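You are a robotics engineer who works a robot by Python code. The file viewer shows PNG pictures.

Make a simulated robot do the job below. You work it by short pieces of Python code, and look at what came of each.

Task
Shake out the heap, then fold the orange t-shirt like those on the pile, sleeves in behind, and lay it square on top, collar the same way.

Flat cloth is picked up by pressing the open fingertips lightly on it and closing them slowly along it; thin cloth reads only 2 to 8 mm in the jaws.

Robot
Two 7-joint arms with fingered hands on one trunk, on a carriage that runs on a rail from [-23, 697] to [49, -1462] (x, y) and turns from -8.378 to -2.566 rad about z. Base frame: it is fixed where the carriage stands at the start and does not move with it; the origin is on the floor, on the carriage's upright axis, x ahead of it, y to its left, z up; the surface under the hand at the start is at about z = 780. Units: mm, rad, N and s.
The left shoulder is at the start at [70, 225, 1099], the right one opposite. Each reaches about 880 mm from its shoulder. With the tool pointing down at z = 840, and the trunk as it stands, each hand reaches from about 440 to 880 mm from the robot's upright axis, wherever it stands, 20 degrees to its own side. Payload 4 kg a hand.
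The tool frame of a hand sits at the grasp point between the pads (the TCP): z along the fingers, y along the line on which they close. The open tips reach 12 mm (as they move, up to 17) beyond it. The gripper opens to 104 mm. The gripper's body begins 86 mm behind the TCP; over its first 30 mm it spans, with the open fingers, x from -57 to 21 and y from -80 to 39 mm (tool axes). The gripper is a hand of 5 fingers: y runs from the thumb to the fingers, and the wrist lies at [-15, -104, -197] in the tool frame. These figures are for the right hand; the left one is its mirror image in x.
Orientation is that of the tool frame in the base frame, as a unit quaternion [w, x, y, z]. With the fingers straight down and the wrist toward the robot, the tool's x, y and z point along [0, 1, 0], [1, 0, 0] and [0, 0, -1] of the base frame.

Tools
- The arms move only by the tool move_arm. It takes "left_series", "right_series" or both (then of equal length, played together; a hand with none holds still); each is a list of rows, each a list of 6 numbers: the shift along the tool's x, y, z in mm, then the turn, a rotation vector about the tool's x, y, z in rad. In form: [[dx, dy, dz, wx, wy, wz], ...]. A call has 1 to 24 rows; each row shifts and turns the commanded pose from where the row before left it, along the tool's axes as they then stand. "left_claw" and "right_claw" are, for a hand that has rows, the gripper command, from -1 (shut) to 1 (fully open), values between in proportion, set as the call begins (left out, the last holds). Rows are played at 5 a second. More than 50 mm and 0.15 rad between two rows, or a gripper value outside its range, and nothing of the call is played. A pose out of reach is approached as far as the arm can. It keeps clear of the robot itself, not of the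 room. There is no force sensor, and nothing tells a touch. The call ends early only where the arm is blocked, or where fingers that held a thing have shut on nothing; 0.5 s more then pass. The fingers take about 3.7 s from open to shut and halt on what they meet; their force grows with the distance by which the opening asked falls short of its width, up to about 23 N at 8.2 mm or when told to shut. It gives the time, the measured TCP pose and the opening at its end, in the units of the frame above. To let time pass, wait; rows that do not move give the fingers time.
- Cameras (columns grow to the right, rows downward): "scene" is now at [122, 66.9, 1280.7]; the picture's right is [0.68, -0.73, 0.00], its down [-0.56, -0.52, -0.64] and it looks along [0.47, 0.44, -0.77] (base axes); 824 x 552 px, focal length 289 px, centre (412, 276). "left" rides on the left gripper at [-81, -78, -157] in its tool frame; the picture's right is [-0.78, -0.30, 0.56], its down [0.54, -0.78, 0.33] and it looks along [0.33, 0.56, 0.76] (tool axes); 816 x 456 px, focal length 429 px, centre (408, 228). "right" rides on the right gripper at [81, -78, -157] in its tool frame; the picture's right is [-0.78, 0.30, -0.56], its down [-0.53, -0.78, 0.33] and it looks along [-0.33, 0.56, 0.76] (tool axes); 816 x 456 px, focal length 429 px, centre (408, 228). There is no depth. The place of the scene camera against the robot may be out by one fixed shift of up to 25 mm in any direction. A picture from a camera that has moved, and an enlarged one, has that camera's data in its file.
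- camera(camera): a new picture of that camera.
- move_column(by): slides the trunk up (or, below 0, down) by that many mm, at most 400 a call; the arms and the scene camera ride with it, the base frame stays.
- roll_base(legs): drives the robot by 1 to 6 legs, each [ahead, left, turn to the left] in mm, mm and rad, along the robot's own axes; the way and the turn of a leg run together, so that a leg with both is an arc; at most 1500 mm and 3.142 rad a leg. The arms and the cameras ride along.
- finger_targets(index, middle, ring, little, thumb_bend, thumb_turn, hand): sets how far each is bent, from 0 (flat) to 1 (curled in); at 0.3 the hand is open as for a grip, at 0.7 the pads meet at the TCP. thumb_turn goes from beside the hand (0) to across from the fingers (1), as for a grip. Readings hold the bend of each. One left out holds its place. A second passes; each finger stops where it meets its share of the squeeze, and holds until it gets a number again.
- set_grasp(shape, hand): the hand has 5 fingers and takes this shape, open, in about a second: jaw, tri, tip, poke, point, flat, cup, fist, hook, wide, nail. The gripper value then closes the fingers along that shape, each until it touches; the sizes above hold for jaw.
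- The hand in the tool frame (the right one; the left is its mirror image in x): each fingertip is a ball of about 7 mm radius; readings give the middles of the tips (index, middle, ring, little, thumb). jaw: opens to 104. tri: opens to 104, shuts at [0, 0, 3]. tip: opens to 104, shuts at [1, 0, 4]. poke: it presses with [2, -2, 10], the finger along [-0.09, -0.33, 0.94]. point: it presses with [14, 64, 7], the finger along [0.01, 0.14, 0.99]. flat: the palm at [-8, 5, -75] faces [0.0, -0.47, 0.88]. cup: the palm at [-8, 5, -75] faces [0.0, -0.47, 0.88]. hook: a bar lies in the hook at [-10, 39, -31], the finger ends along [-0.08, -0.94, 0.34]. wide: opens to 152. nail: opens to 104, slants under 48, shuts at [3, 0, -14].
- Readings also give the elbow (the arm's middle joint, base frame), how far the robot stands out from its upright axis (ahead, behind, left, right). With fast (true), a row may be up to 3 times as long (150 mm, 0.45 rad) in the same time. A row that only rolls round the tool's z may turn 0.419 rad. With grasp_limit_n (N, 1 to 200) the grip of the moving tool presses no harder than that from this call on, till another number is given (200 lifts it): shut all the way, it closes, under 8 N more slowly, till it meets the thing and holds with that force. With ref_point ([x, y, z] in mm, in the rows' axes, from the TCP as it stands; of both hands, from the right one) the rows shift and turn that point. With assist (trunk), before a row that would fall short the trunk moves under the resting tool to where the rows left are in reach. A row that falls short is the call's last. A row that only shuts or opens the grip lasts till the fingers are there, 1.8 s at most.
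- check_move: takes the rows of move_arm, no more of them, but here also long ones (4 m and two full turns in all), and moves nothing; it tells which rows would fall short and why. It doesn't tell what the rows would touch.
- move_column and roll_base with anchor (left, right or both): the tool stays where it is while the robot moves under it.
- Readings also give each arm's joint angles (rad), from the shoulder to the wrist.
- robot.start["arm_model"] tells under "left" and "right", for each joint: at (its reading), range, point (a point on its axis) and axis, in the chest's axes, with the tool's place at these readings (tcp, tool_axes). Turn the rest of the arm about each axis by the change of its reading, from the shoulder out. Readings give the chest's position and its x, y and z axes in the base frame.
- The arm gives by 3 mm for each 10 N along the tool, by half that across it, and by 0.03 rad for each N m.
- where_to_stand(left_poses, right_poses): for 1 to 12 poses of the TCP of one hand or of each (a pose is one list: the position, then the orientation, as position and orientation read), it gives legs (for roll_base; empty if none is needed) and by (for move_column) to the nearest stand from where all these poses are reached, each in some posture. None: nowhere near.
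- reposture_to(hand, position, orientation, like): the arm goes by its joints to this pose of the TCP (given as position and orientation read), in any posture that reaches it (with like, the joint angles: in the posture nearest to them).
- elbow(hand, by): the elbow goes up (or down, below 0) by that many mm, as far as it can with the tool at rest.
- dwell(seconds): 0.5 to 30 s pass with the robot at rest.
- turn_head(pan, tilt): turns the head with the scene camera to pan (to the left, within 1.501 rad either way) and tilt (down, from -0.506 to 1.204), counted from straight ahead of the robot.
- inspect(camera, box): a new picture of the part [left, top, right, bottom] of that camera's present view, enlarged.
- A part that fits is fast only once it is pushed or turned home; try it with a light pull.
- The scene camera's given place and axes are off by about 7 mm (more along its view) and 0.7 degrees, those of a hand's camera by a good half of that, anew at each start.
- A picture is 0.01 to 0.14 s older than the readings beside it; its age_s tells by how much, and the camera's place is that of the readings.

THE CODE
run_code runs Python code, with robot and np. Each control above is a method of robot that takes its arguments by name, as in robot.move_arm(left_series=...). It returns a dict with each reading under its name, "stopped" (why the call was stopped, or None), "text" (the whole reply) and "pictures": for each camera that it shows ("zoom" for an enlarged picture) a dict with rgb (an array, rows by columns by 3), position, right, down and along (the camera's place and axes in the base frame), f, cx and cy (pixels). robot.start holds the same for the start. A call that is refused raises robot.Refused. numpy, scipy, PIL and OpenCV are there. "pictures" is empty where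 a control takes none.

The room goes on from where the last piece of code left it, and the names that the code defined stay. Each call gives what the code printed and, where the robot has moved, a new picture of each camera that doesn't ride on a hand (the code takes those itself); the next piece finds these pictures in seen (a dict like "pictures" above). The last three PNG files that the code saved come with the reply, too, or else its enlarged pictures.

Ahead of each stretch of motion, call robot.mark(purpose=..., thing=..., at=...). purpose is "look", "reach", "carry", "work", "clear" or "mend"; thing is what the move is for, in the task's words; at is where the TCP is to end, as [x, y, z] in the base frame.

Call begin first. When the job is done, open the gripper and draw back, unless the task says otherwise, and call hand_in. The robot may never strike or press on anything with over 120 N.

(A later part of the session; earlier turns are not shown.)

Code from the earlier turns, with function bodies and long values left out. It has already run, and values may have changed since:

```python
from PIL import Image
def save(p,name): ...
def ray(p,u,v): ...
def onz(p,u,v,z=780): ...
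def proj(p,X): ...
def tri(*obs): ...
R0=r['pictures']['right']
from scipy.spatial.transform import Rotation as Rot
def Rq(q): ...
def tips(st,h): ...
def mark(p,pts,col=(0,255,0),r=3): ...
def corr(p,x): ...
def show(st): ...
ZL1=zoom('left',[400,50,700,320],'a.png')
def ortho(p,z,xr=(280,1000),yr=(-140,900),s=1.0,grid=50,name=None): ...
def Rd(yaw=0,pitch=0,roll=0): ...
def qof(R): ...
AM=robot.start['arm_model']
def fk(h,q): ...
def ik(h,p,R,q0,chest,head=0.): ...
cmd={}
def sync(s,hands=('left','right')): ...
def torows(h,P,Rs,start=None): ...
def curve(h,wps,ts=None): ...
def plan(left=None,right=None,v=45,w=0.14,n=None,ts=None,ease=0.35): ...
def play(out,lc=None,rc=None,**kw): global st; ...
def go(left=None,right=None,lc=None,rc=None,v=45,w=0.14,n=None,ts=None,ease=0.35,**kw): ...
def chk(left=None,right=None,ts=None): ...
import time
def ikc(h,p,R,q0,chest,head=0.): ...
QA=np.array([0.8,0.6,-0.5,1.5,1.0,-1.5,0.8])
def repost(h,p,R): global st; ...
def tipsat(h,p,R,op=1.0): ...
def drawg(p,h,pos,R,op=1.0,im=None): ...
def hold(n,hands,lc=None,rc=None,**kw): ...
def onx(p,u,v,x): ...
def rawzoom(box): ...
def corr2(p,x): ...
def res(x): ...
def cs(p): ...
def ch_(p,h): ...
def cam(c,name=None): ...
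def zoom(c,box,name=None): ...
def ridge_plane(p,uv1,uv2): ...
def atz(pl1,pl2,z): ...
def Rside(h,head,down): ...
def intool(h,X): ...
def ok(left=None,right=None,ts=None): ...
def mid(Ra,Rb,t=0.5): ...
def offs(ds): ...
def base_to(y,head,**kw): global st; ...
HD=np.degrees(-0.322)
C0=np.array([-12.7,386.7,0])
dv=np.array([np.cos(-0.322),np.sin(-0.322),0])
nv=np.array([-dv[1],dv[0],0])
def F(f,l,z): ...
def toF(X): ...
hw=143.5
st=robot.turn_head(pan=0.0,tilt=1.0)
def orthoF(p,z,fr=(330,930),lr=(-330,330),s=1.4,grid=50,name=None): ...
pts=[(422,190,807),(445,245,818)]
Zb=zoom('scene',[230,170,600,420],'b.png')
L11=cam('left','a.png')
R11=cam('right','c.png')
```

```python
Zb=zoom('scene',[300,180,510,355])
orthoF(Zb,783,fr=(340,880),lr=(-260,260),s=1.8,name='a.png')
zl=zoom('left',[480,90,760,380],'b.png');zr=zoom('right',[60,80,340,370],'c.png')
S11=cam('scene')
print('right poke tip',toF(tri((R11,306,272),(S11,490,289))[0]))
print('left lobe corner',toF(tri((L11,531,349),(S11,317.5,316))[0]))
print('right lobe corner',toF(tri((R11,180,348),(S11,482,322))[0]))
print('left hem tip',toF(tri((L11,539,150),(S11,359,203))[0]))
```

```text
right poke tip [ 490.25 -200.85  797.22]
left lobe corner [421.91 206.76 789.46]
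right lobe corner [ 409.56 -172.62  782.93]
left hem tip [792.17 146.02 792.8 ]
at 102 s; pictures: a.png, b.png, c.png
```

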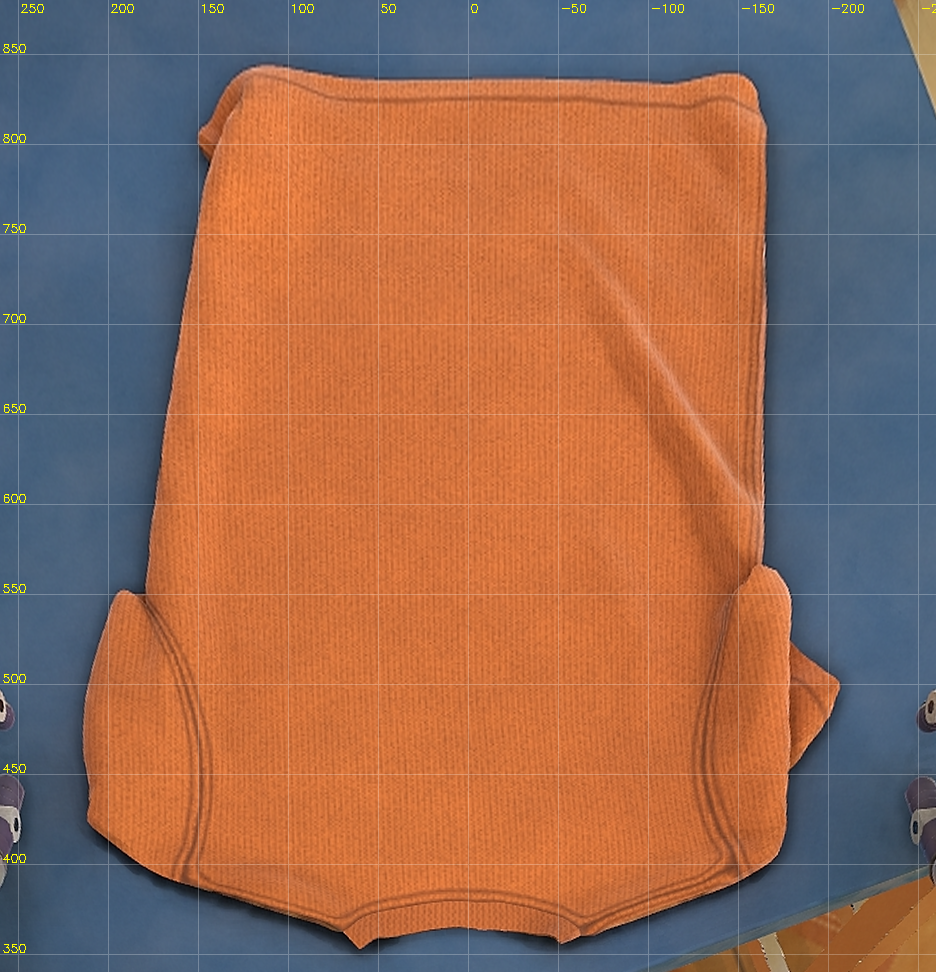

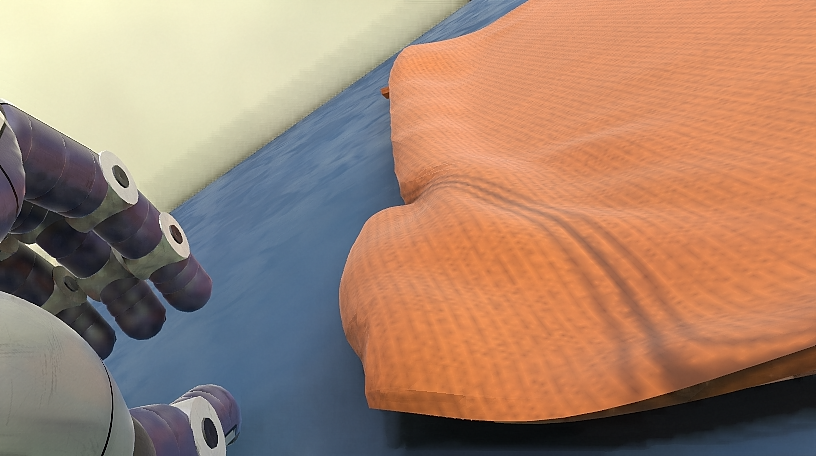

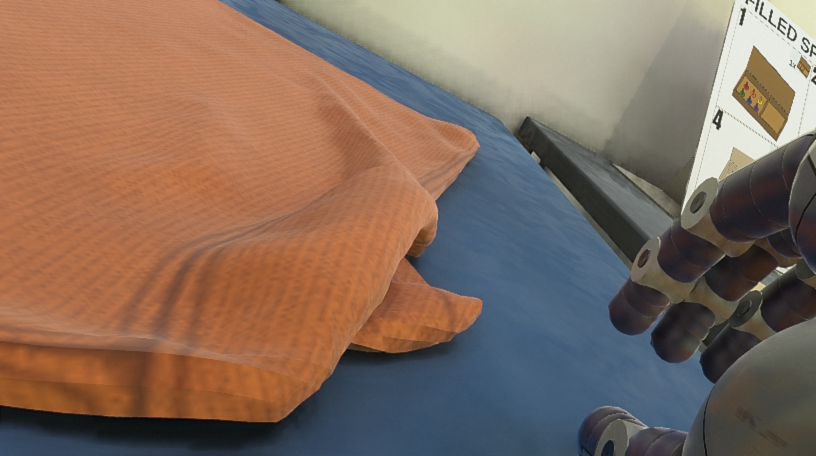

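```python
def railx(y): return -23+(697-y)*72/2159
def segd(a,b,c,d):
    t=np.linspace(0,1,12);P=a+np.outer(t,b-a);Q=c+np.outer(t,d-c)
    return np.linalg.norm(P[:,None]-Q[None],axis=2).min()
def caps(h,q,chest,head):
    p,R,pts=fk(h,q);Rc=Rot.from_euler('z',head).as_matrix();W=lambda X:Rc@X+chest
    sg=1 if h=='right' else -1
    return [(W(pts[1]),W(pts[3]),60),(W(pts[3]),W(pts[5]),52),(W(pts[5]),W(p+R@[-15*sg,-20,-80]),48),(W(p+R@[-15*sg,-20,-80]),W(p+R@[-12*sg,0,-20]),35),(W(pts[6]),W(p+R@[81*sg,-78,-157]),28)]
def evalstand(y,hd,cz,pairs,verbose=False):
    chest=np.array([railx(y),y,cz]);head=np.radians(hd);q={'left':QA,'right':QA};worst=0;mc=1e9;mj=9
    for pr_ in pairs:
        cp={}
        for h,(p_,R_) in pr_.items():
            q[h],e=ikc(h,p_,R_,q[h],chest,head);worst=max(worst,e);cp[h]=caps(h,q[h],chest,head)
            rg=np.array(AM[h]['range']);m=np.minimum(q[h]-rg[:,0],rg[:,1]-q[h]);mj=min(mj,m.min())
            if verbose: print(h,q[h],'%.0f'%e,'elbow',cp[h][0][1].round())
        if len(cp)==2:
            c=min(segd(a[0],a[1],b[0],b[1])-a[2]-b[2] for a in cp['left'] for b in cp['right']);mc=min(mc,c)
    return round(worst),round(mc),round(mj,2)
LF=[{'left':(F(487,198,792),Rd(50)),'right':(F(808,138,790),Rd(60,5))},{'left':(F(490,10,815),Rd(50,25)),'right':(F(820,45,810),Rd(60,30))}]
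RF=[{'left':(F(492,-192,790),Rd(20)),'right':(F(820,-152,790),Rd(60,5))},{'left':(F(497,45,820),Rd(20,0,-20)),'right':(F(820,-37,810),Rd(60,-5))}]
t0=time.time()
for hd in (15,30,45):
    for y in (-200,-100,0,100):
        print(hd,y,'LF',evalstand(y,hd,1170,LF),'RF',evalstand(y,hd,1170,RF))
print(time.time()-t0)
```

```text
15 -200 LF (158, 94, np.float64(0.03)) RF (54, 191, np.float64(0.09))
15 -100 LF (105, 97, np.float64(0.09)) RF (18, 188, np.float64(0.09))
15 0 LF (62, 87, np.float64(0.09)) RF (0, 151, np.float64(0.27))
15 100 LF (31, 90, np.float64(0.03)) RF (0, 95, np.float64(0.21))
30 -200 LF (105, 112, np.float64(0.09)) RF (10, 191, np.float64(0.1))
30 -100 LF (55, 98, np.float64(0.09)) RF (0, 191, np.float64(0.41))
30 0 LF (16, 112, np.float64(0.09)) RF (0, 146, np.float64(0.29))
30 100 LF (0, 94, np.float64(0.16)) RF (0, 88, np.float64(0.07))
45 -200 LF (56, 105, np.float64(0.09)) RF (0, 191, np.float64(0.62))
45 -100 LF (10, 117, np.float64(0.1)) RF (0, 183, np.float64(0.4))
45 0 LF (0, 124, np.float64(0.26)) RF (0, 114, np.float64(0.16))
45 100 LF (0, 77, np.float64(0.03)) RF (25, 56, np.float64(0.03))
11.116039514541626
at 102 s; pictures: none, as the robot has not moved
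```

```python
for cz in (1249,1200,1150):
    print(cz,evalstand(0,43,cz,LF),evalstand(0,43,cz,RF),evalstand(20,43,cz,LF),evalstand(20,43,cz,RF))
evalstand(10,43,1180,LF,True);evalstand(10,43,1180,RF,True)
```

```text
1249 (3, 109, np.float64(0.12)) (0, 155, np.float64(0.21)) (0, 101, np.float64(0.23)) (0, 158, np.float64(0.16))
1200 (0, 123, np.float64(0.26)) (0, 132, np.float64(0.19)) (0, 115, np.float64(0.22)) (0, 131, np.float64(0.14))
1150 (0, 124, np.float64(0.27)) (0, 116, np.float64(0.17)) (0, 124, np.float64(0.24)) (0, 101, np.float64(0.12))
left [ 1.11  0.04 -1.42  1.11  0.48 -1.25  1.31] 0 elbow [ 125.  427. 1030.]
right [ 0.96  0.51 -0.67  0.68  1.13 -0.8  -0.48] 0 elbow [ 499.  -46. 1020.]
left [ 0.49 -0.15 -1.25  1.54 -0.64 -1.59  1.3 ] 0 elbow [ 63. 282. 888.]
right [ 0.37  0.56  0.04  1.22  1.28 -0.7  -0.86] 0 elbow [ 418. -157.  919.]
left [ 0.57 -0.24 -1.49  1.65 -0.04 -1.65  1.16] 0 elbow [ 95. 269. 907.]
right [-0.07  1.    0.08  1.51  1.34 -0.88 -0.52] 0 elbow [ 406. -311.  997.]
left [ 0.95  0.23 -1.33  1.58  0.63 -0.99  1.06] 0 elbow [ 59. 453. 988.]
right [ 0.73  1.01 -0.75  1.27  1.29 -0.96 -0.25] 0 elbow [ 497. -217. 1045.]
at 102 s; pictures: none, as the robot has not moved
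```

```python
def carried(pose,y,hd,cz):
    "the pose to take now so that the hand is at `pose` once the base is at (y,hd,cz)"
    Cn=np.array([railx(y),y,cz]);Cc=np.array(st['chest position']);Rz=Rot.from_euler('z',st['robot x, y, heading'][2]-np.radians(hd)).as_matrix()
    return (Cc+Rz@(np.array(pose[0])-Cn),Rz@pose[1])
PL=(F(480,190,885),Rd(50));PR=(F(795,125,885),Rd(60,5))
a=carried(PL,10,43,1200);b=carried(PR,10,43,1200);print(a[0],b[0])
Wl=[(cmd['left'][0]+[10,-10,70],mid(cmd['left'][1],a[1],0.25)),a];Wr=[(cmd['right'][0]+[15,-10,70],mid(cmd['right'][1],b[1],0.25)),b]
if ok(left=Wl,right=Wr):
    robot.mark(purpose='reach',thing='the left sleeve and hem corner of the orange t-shirt',at=list(PL[0]))
    go(left=Wl,right=Wr,lc=0.1,rc=0.0)
    base_to(10,43)
    st=robot.move_column(by=-49);sync(st)
    show(st)
    L12=cam('left','a.png');R12=cam('right','b.png')
```

```text
[583.11 139.08 934.6 ] [ 574.36 -182.44  934.6 ]
left [582.8, 139.1, 934.6] err [-0.31  0.02  0.  ] ang 0.004 grip 56.6 rows 14 chest z 1249.2 t 106.1
right [573.5, -182.3, 934.9] err [-0.86  0.14  0.3 ] ang 0.002 grip 51.7 rows 14 chest z 1249.2 t 106.1
[-73.4743648745393, -391.5428435923603, 1.0724915783575617] None [-0.6, 8.3, 0.756] [-0.5, 8.8, 1249.2] 109.2
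time 110.5
stopped None
left_position [499.9, 416.3, 885.8]
left_orientation [-0.001, 0.34, 0.941, -0.001]
left_grip_width 56.6
right_position [778.5, 255.7, 886.3]
right_orientation [0.011, 0.257, 0.965, 0.043]
right_grip_width 51.7
left_joint angles [0.923, -0.028, -0.935, 1.278, 0.166, -1.531, 0.997]
right_joint angles [1.173, 0.773, -1.21, 1.012, 1.388, -0.756, -0.138]
left_elbow [115.0, 392.0, 1004.0]
right_elbow [532.0, -106.0, 1106.0]
robot x, y, heading [-0.6, 8.1, 0.756]
chest position [-0.9, 8.3, 1199.3]
at 110 s; pictures: scene, a.png, b.png
```

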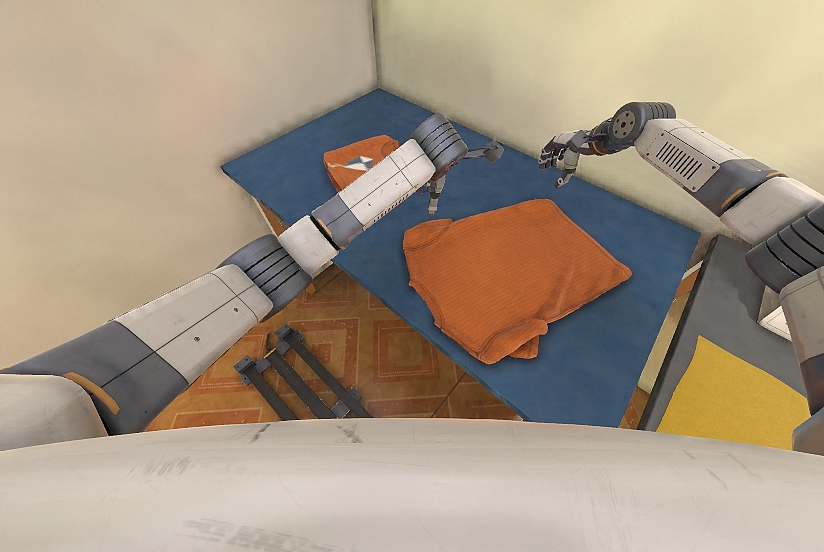

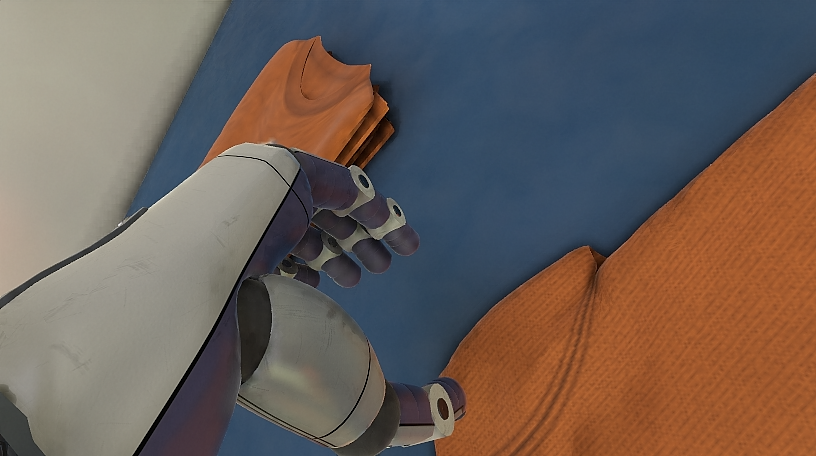

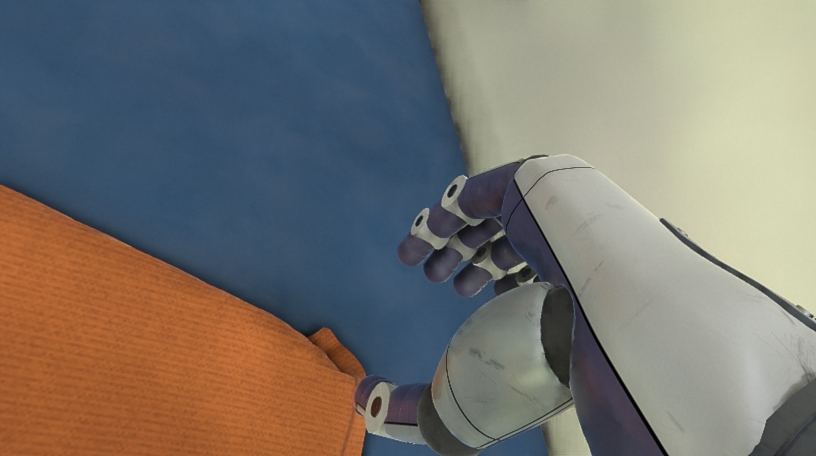

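```python
ZS12=zoom('scene',[390,180,650,375],'a.png');zr=zoom('right',[240,270,440,456],'b.png')
zs=zoom('scene',[500,180,580,240],'c.png')
print('hem tip',toF(tri((R12,325,327),(L11,539,150))[0]),tri((R12,325,327),(L11,539,150))[1])
X,e=tri((R12,325,327),(Zb,0,0)) if False else (None,None)
for z_ in (778,785,792): print(z_,toF(onz(R12,325,327,z_)),toF(onz(S11,359,203,z_)),'lobe tip',toF(onz(L12,587,246,z_+15)))
S12=cam('scene')
print('table corner',tri((S12,221,167),(S11,-1,-1)) if False else '', tri((S12,700,232),(S11,453,147),(R0,453,147)))
print('pile collar',tri((L12,320,36),(ZL1,281,104)),tri((L12,371,64),(ZL1,420,44)))
```

```text
hem tip [795.48 144.7  791.81] [0.1, 0.1]
778 [801.2  150.07 778.  ] [808.94 151.16 778.  ] lobe tip [552.49 184.76 793.  ]
785 [798.32 147.42 785.  ] [801.33 149.38 785.  ] lobe tip [551.71 182.09 800.  ]
792 [795.44 144.78 792.  ] [793.72 147.61 792.  ] lobe tip [550.93 179.41 807.  ]
table corner  (array([ 967.95, -106.26,  792.83]), [1.5, 4.4, 2.9])
pile collar (array([703.69, 718.89, 813.89]), [1.8, 1.8]) (array([670.58, 617.57, 813.19]), [2.3, 2.3])
at 110 s; pictures: a.png, b.png, c.png
```

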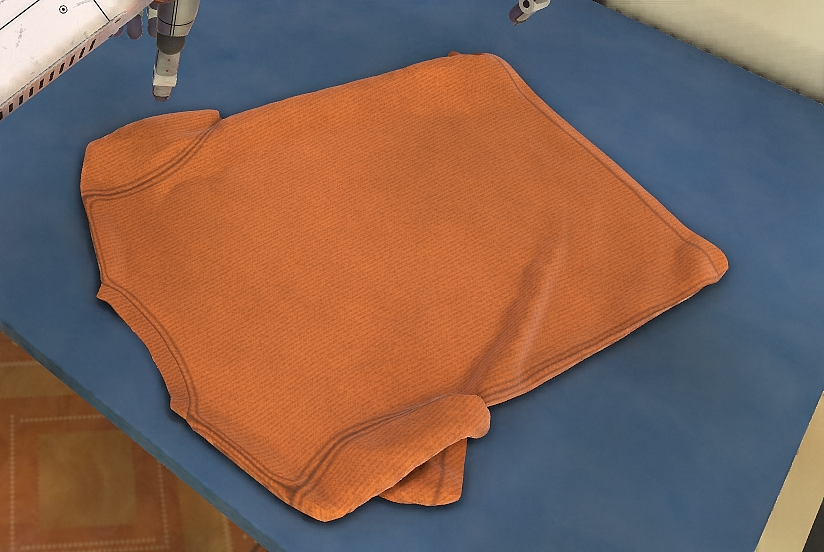

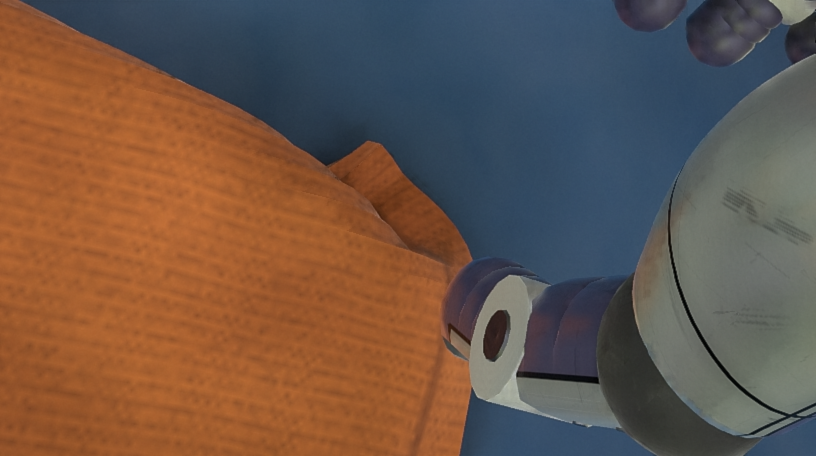

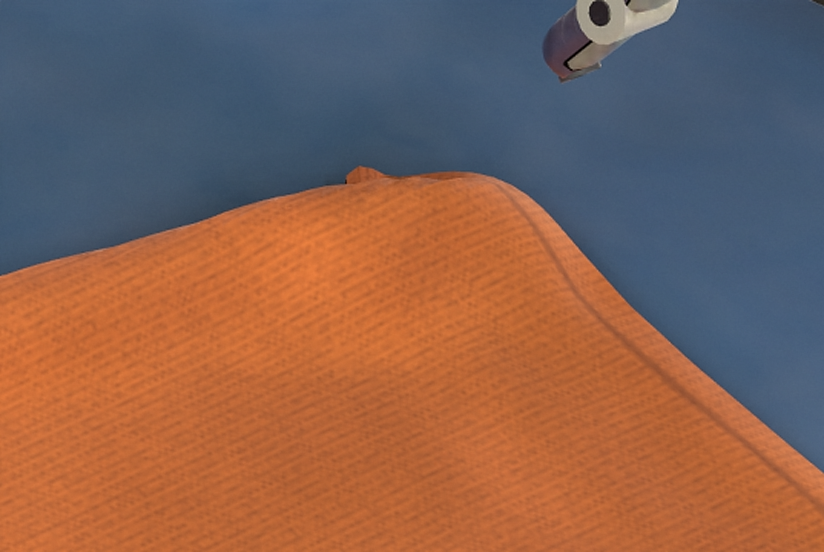

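```python
GL=(F(472,193,791),Rd(55));GR=(F(808,134,791),Rd(57,0))
print(ok(left=[GL],right=[GR]))
robot.mark(purpose='reach',thing='the left sleeve and hem corner of the orange t-shirt',at=list(GL[0]))
go(left=[(GL[0]+[0,0,35],GL[1]),GL],right=[(GR[0]+[0,0,35],GR[1]),GR],lc=-0.17,rc=-0.3,v=22,ease=0.6)
print(tips(st,'left'),tips(st,'right'))
zl=zoom('left',[300,170,620,456],'a.png');zr=zoom('right',[230,170,550,456],'b.png')
```

```text
True
left [496.3, 419.7, 794.6] err [ 0.18 -0.71  3.6 ] ang 0.005 grip 43.5 rows 7 chest z 1200.0 t 112.3
right [795.4, 258.3, 794.0] err [-0.78  0.19  3.  ] ang 0.004 grip 38.4 rows 7 chest z 1200.0 t 112.3
[[518.39 440.81 790.76]
 [504.58 450.91 790.27]
 [490.43 459.8  794.79]
 [479.27 470.17 805.79]
 [479.66 395.57 791.93]] [[804.03 283.11 790.2 ]
 [818.83 273.94 790.13]
 [833.27 264.76 793.06]
 [845.68 258.61 806.71]
 [781.   236.41 791.73]]
at 112 s; pictures: scene, a.png, b.png
```

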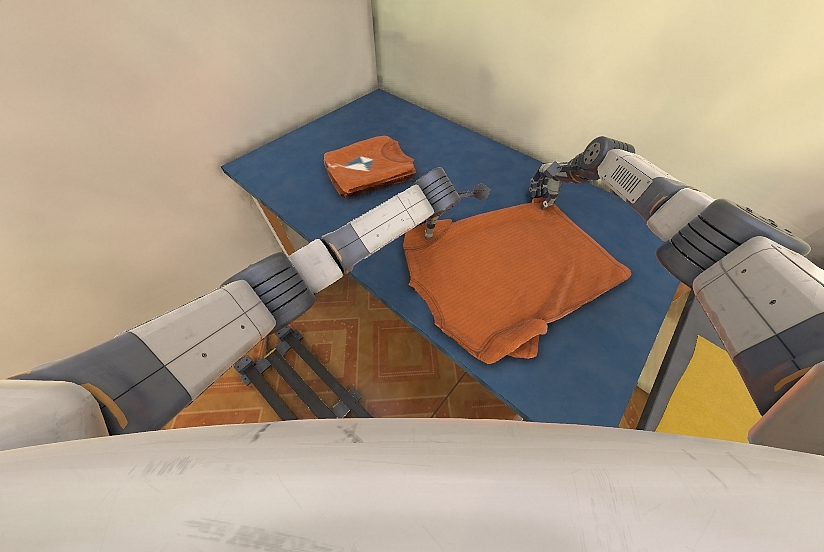

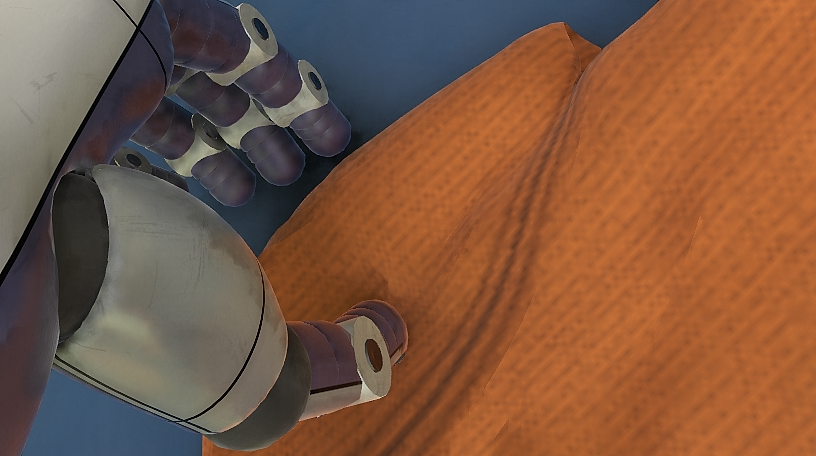

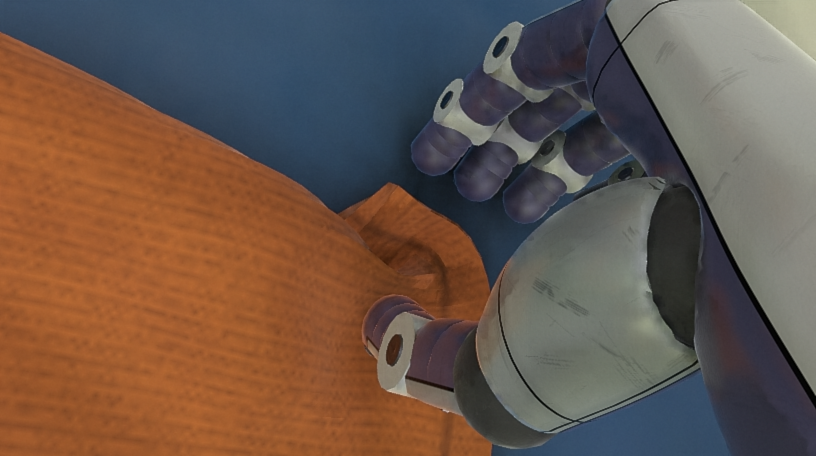

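```python
robot.mark(purpose='work',thing='fold the left side and sleeve of the orange t-shirt onto its back',at=list(F(475,15,815)))
go(left=[(cmd['left'][0]+[0,0,1.5],None)],right=[(cmd['right'][0]+[0,0,1.5],None)],n=8,lc=-1,rc=-1)
hold(1,['left','right'],lc=-1,rc=-1)
print(st['left_bend'],st['right_bend'],st['left_fingertips'],st['right_fingertips'])
zl=zoom('left',[300,170,620,456],'a.png');zr=zoom('right',[230,170,550,456],'b.png')
```

```text
left [496.2, 419.3, 795.1] err [ 0.08 -1.11  2.6 ] ang 0.003 grip 0.0 rows 8 chest z 1199.8 t 116.1
right [795.8, 258.8, 794.8] err [-0.38  0.69  2.3 ] ang 0.003 grip 0.0 rows 8 chest z 1199.8 t 116.1
left [496.2, 419.3, 795.1] err [ 0.08 -1.11  2.6 ] ang 0.003 grip 0.0 rows 1 chest z 1199.8 t 116.4
right [795.8, 258.8, 794.8] err [-0.38  0.69  2.3 ] ang 0.003 grip 0.0 rows 1 chest z 1199.8 t 116.4
[0.7, 0.71, 0.72, 0.72, 0.68, 1.0] [0.69, 0.71, 0.72, 0.72, 0.7, 1.0] [[-6.6, 3.3, 4.3], [10.2, 2.8, 4.2], [28.1, 0.0, -0.1], [42.5, 2.5, -11.7], [0.3, -11.2, 2.8]] [[8.0, 3.8, 4.9], [-11.3, 2.9, 4.0], [-27.9, 0.0, 0.4], [-43.2, 2.1, -12.6], [-0.7, -6.0, 2.9]]
at 117 s; pictures: scene, a.png, b.png
```

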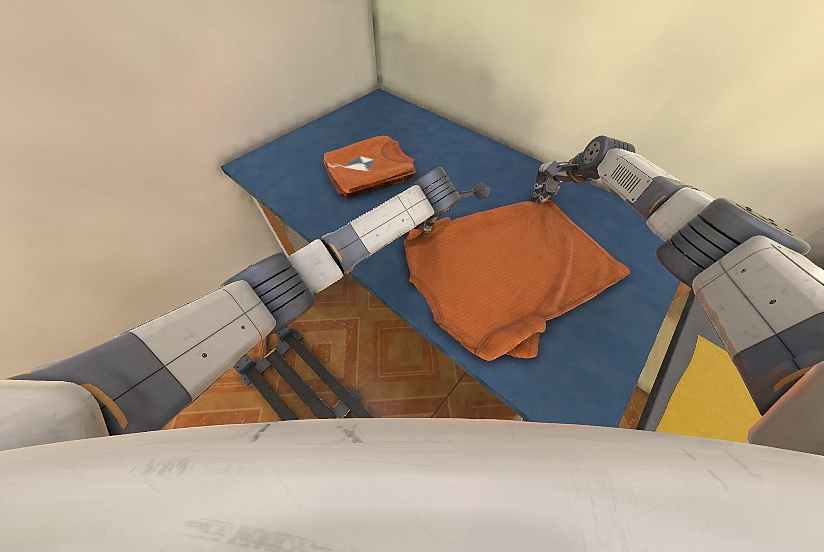

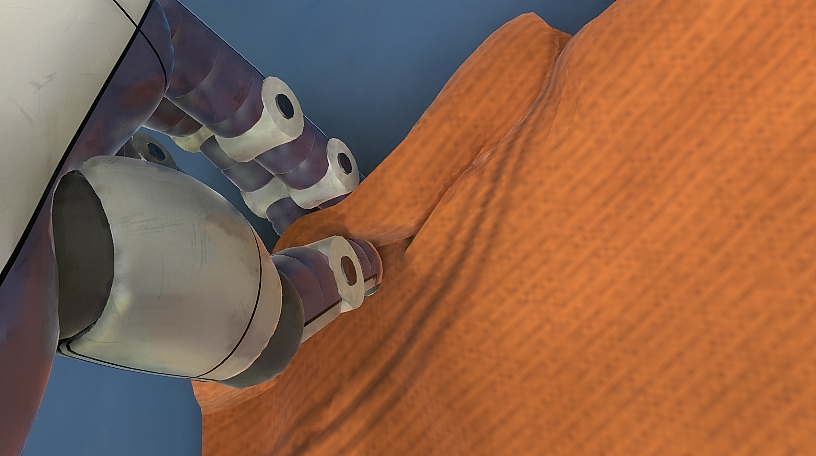

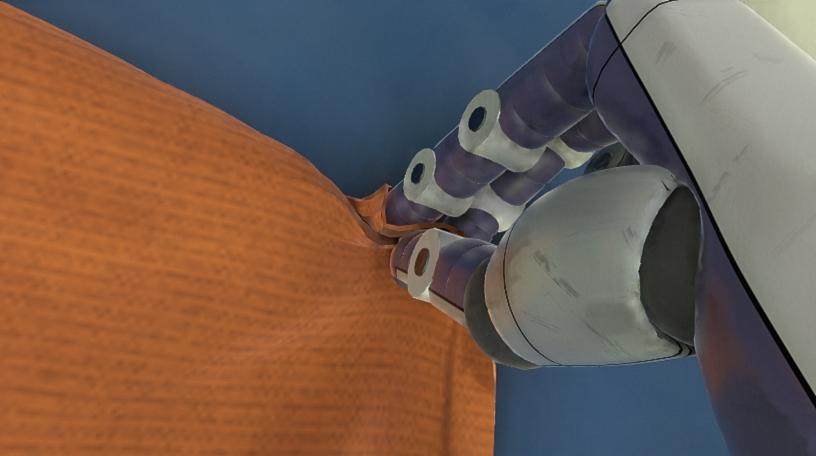

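```python
Wl=[(F(472,175,835),Rd(55,8)),(F(473,115,865),Rd(55,18))]
Wr=[(F(809,128,815),Rd(57,8)),(F(812,100,836),Rd(57,18))]
go(left=Wl,right=Wr,ts=[.45,1],v=22)
zl=cam('left','a.png');zr=cam('right','b.png');ZS=zoom('scene',[390,170,650,375],'c.png')
```

```text
left [472.4, 345.4, 865.3] err [ 0.02 -0.7   0.3 ] ang 0.002 grip 0.0 rows 7 chest z 1200.4 t 121.8
right [789.1, 224.8, 836.0] err [-0.11  0.21  0.  ] ang 0.004 grip 0.0 rows 7 chest z 1200.4 t 121.8
at 122 s; pictures: scene, a.png, b.png, c.png
```

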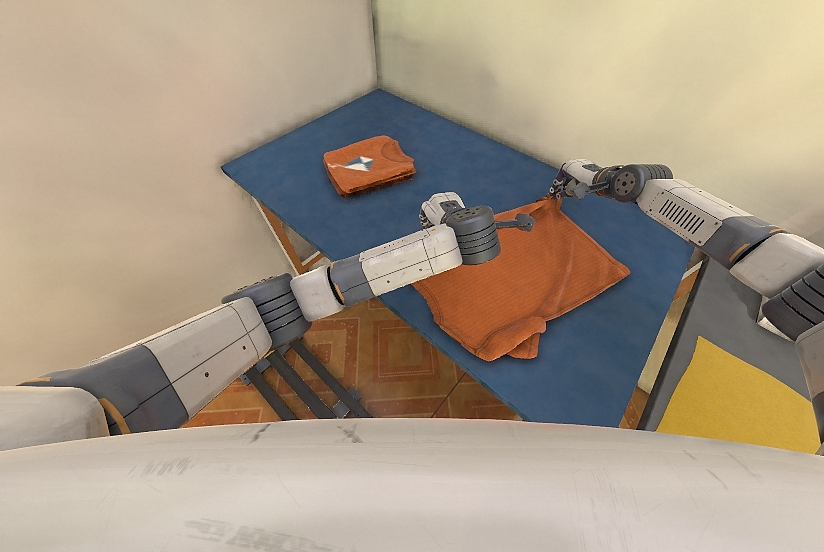

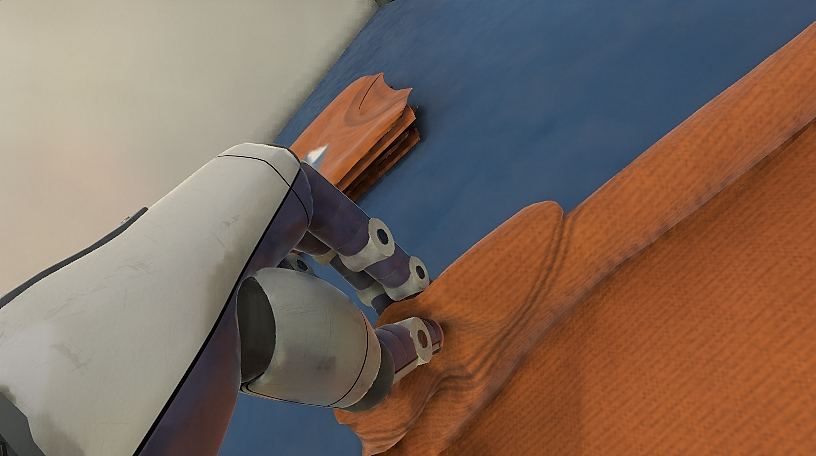

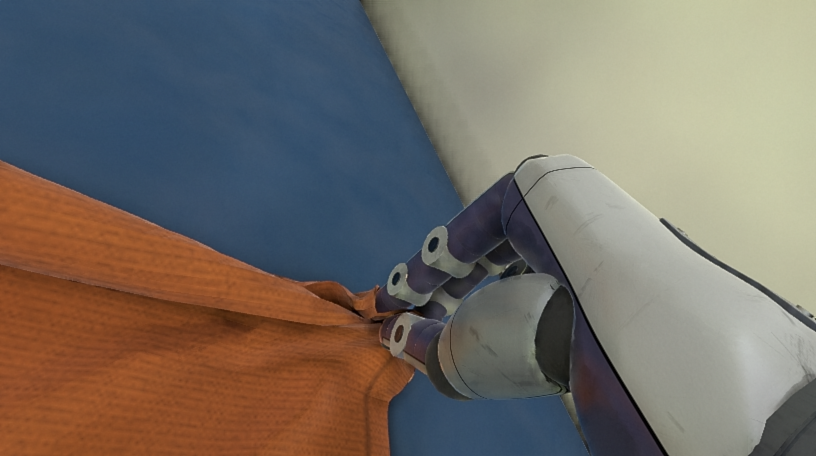

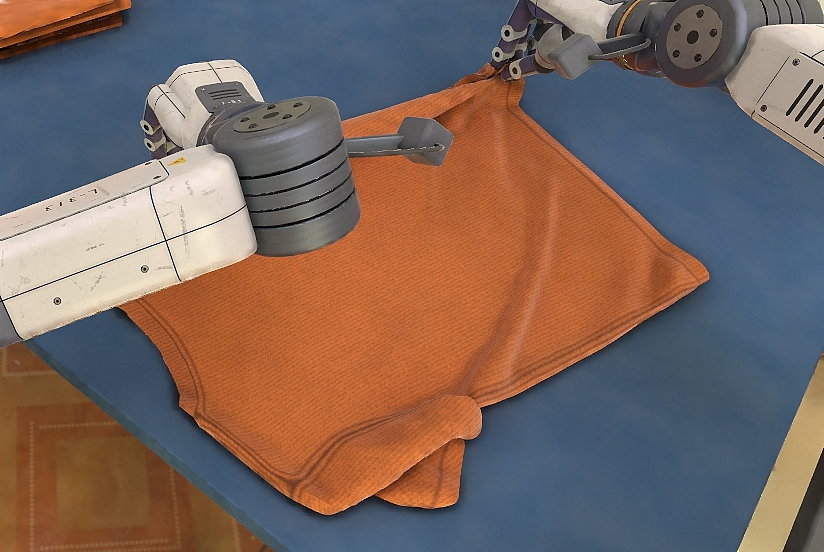

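```python
zr=zoom('right',[240,240,440,400],'b.png');zs=zoom('scene',[500,175,590,240],'c.png')
orthoF(ZS,786,fr=(340,880),lr=(-260,260),s=1.6,name='a.png')
```

```text
at 122 s; pictures: b.png, c.png, a.png
```

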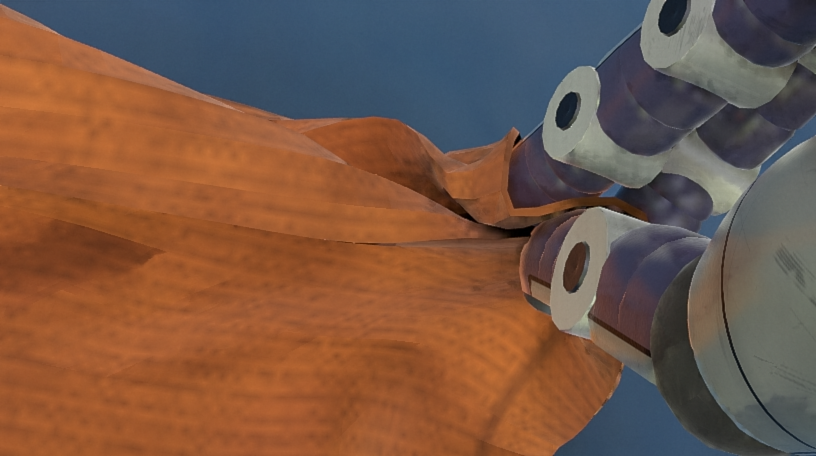

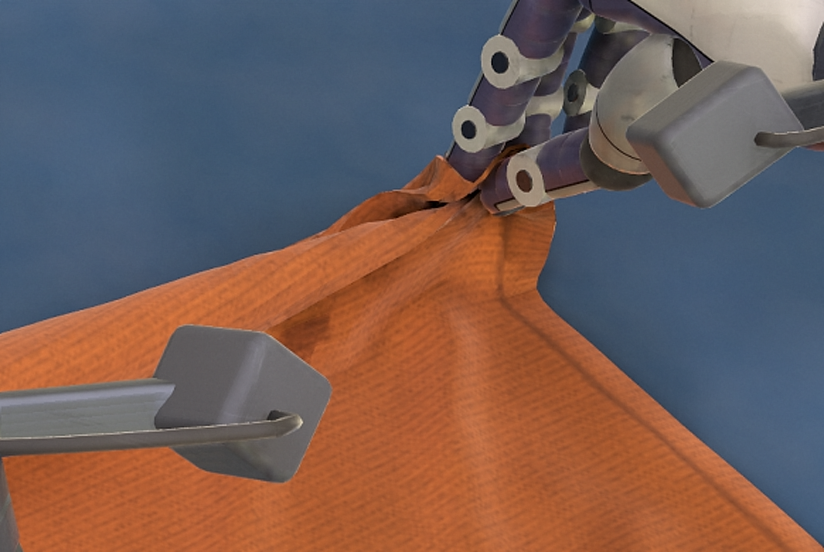

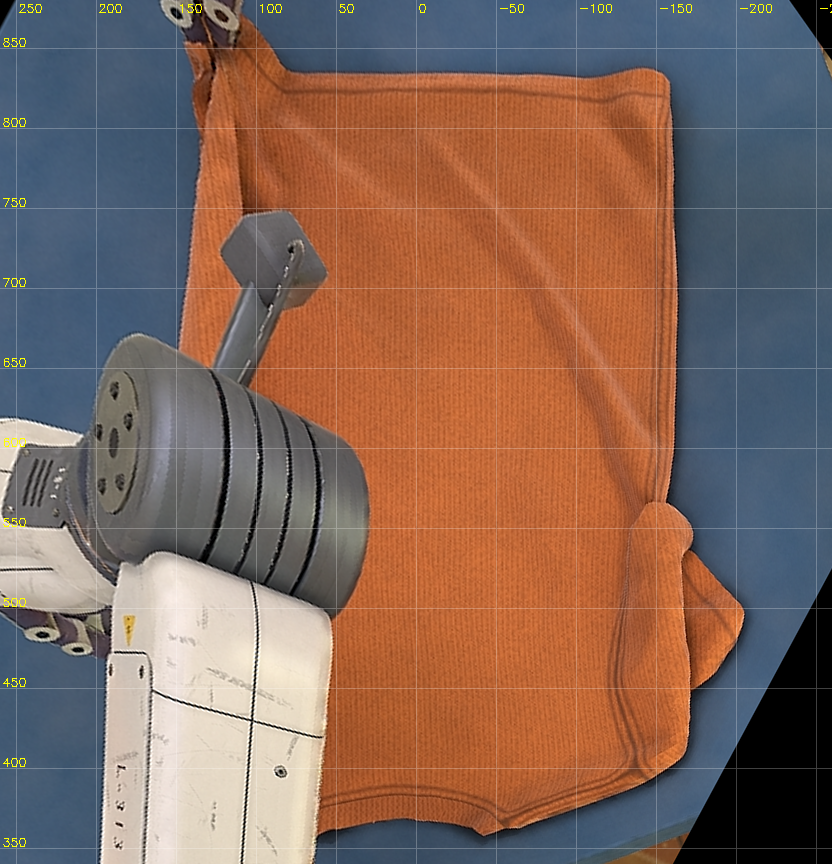

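```python
Wl=[(F(474,160,850),Rd(58,38)),(F(474,160,828),Rd(58,40)),(F(474,148,808),Rd(58,40))]
Wr=[(F(816,128,825),Rd(57,10)),(F(820,140,808),Rd(57,3)),(F(820,143,793),Rd(57,0))]
if ok(left=Wl,right=Wr,ts=[.5,.75,1]):
    robot.mark(purpose='work',thing='smooth out the left sleeve and hem corner of the orange t-shirt',at=list(Wl[-1][0]))
    go(left=Wl,right=Wr,ts=[.5,.75,1],v=18,w=0.1)
    zl=cam('left','a.png');zr=cam('right','b.png');ZS=zoom('scene',[390,170,650,375],'c.png')
```

```text
left [482.8, 376.4, 808.5] err [-0.98 -0.69  0.5 ] ang 0.002 grip 0.0 rows 9 chest z 1199.7 t 124.5
right [810.4, 263.5, 793.9] err [-0.01  0.65  0.9 ] ang 0.004 grip 0.0 rows 9 chest z 1199.7 t 124.5
at 125 s; pictures: scene, a.png, b.png, c.png
```

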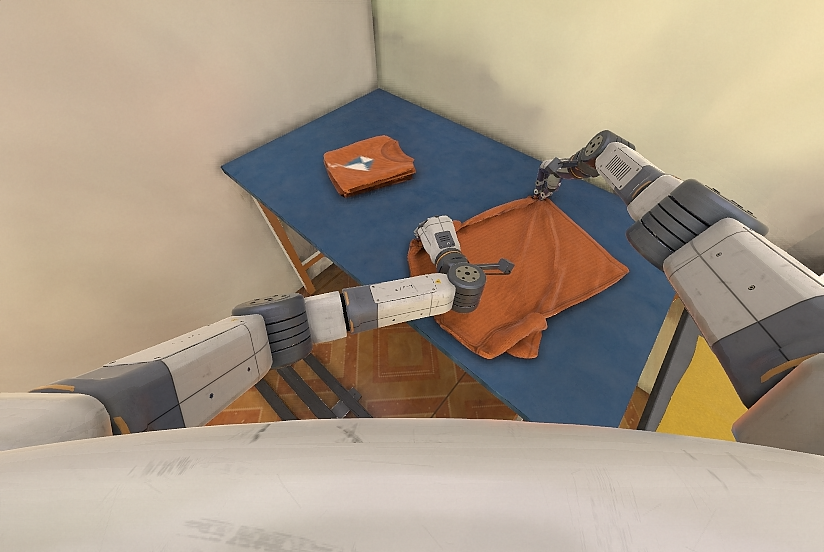

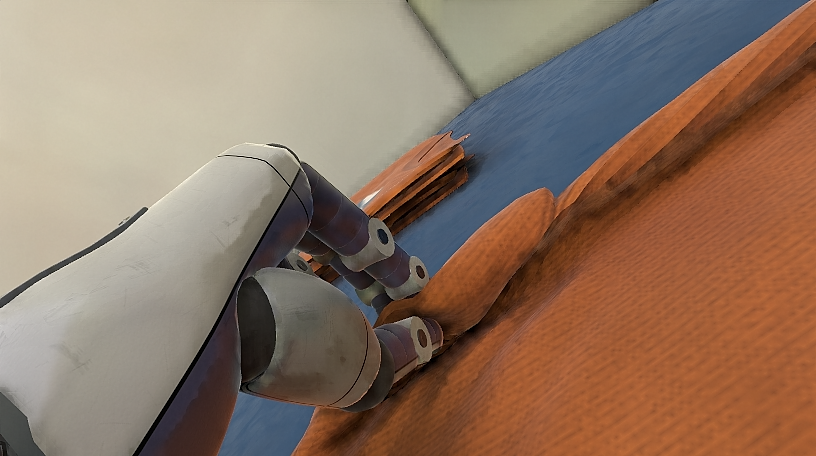

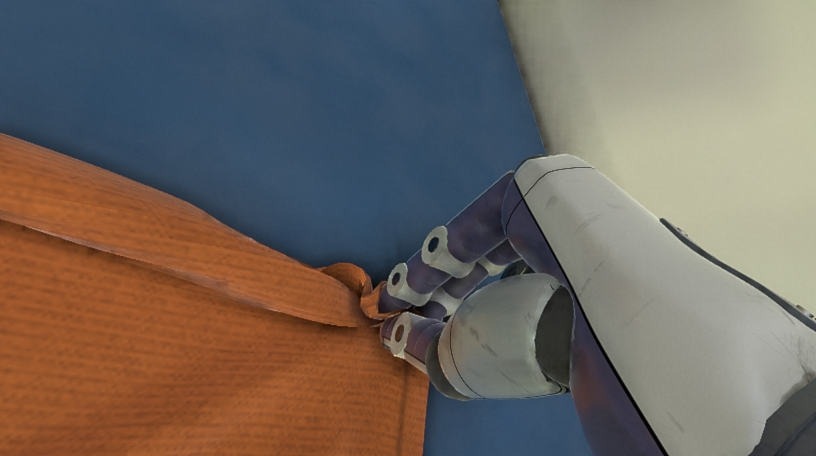

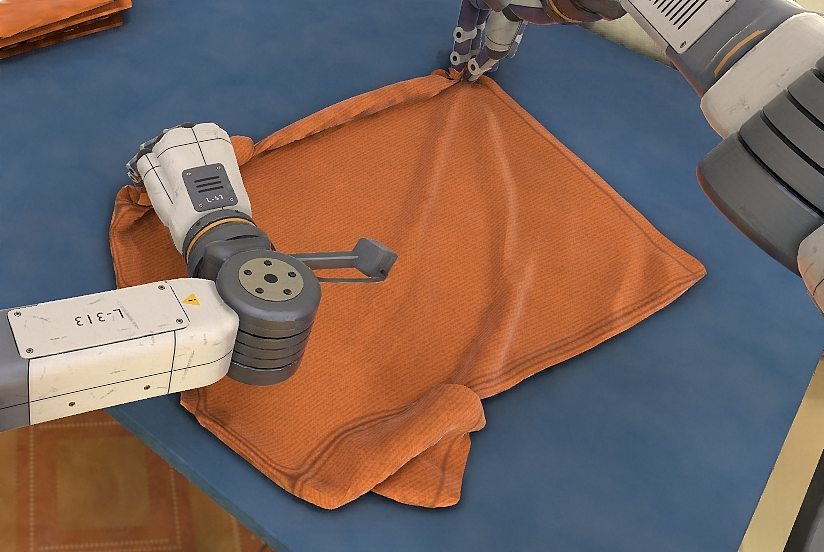

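```python
robot.mark(purpose='reach',thing='the true ends of the left sleeve and hem',at=list(F(480,190,875)))
go(left=[(cmd['left'][0]+[0,0,5],None)],right=[(cmd['right'][0],None)],n=7,lc=-0.45,rc=-0.2)
go(left=[(F(474,145,840),Rd(58,25)),(F(480,185,875),Rd(55,0))],right=[(F(820,143,825),Rd(57,0)),(F(812,145,865),Rd(57,3))],v=25)
zl=cam('left','a.png');zr=cam('right','b.png');ZS=zoom('scene',[390,170,650,375],'c.png')
```

```text
left [483.0, 376.7, 813.3] err [-0.78 -0.39  0.3 ] ang 0.002 grip 29.2 rows 7 chest z 1199.7 t 127.2
right [810.6, 263.4, 793.0] err [0.19 0.55 0.  ] ang 0.004 grip 23.3 rows 7 chest z 1199.7 t 127.2
left [501.1, 410.3, 875.7] err [-0.08  0.01  0.7 ] ang 0.004 grip 29.2 rows 7 chest z 1199.7 t 129.1
right [803.7, 267.9, 864.6] err [ 0.25  0.62 -0.4 ] ang 0.006 grip 41.5 rows 7 chest z 1199.7 t 129.1
at 129 s; pictures: scene, a.png, b.png, c.png
```

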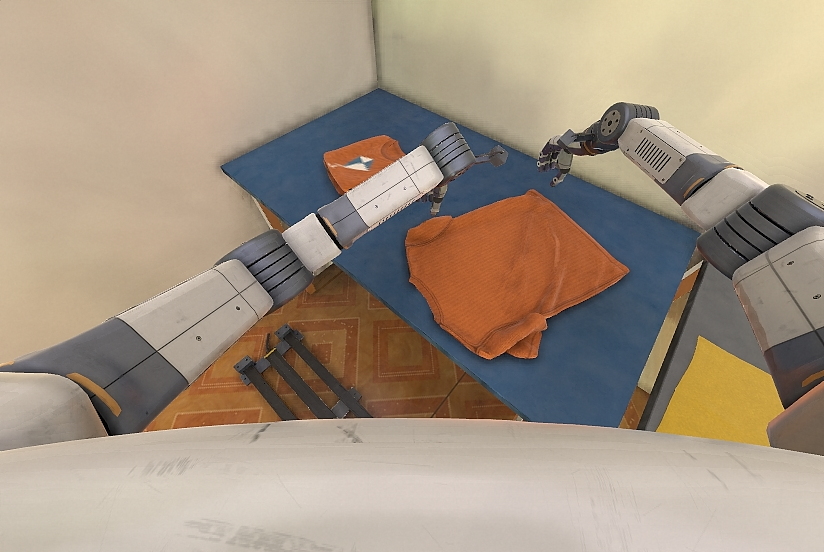

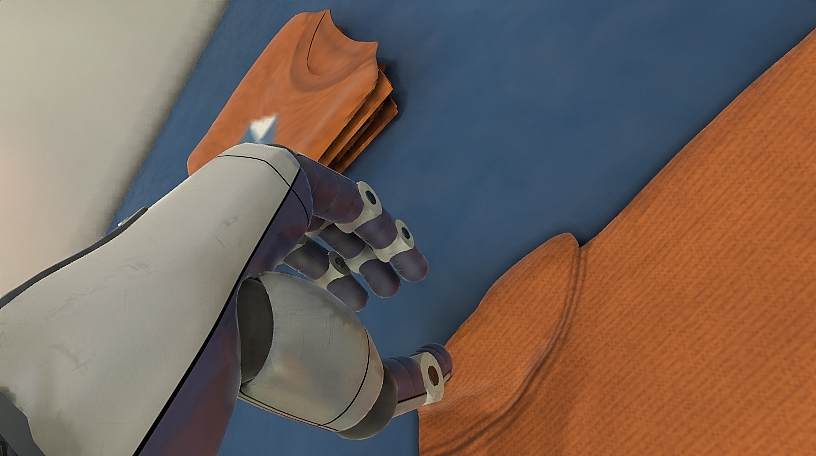

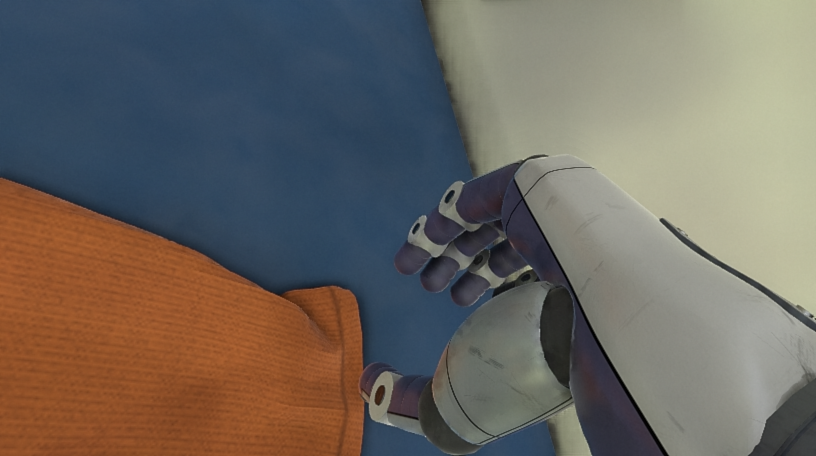

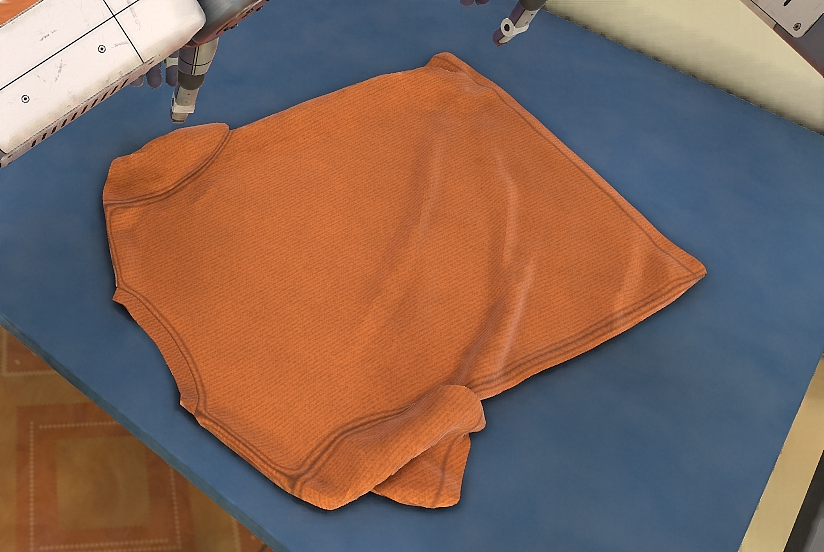

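```python
a=orthoF(ZS,788,fr=(340,880),lr=(-240,260),s=1.5)
b=orthoF(zr,788,fr=(340,880),lr=(0,260),s=1.5);c=orthoF(zl,798,fr=(340,880),lr=(0,260),s=1.5)
Image.fromarray(np.hstack([b,c,a])).save('a.png')
print(toF(tri((zr,352,291),(ZS,446,52))[0]),tri((zr,352,291),(ZS,446,52))[1])
print(toF(tri((zl,574,234),(ZS,226,124))[0]),tri((zl,574,234),(ZS,226,124))[1])
```

```text
[823.67 180.12 786.74] [1.7, 1.7]
[554.79 195.74 789.05] [1.8, 1.8]
at 129 s; pictures: a.png
```

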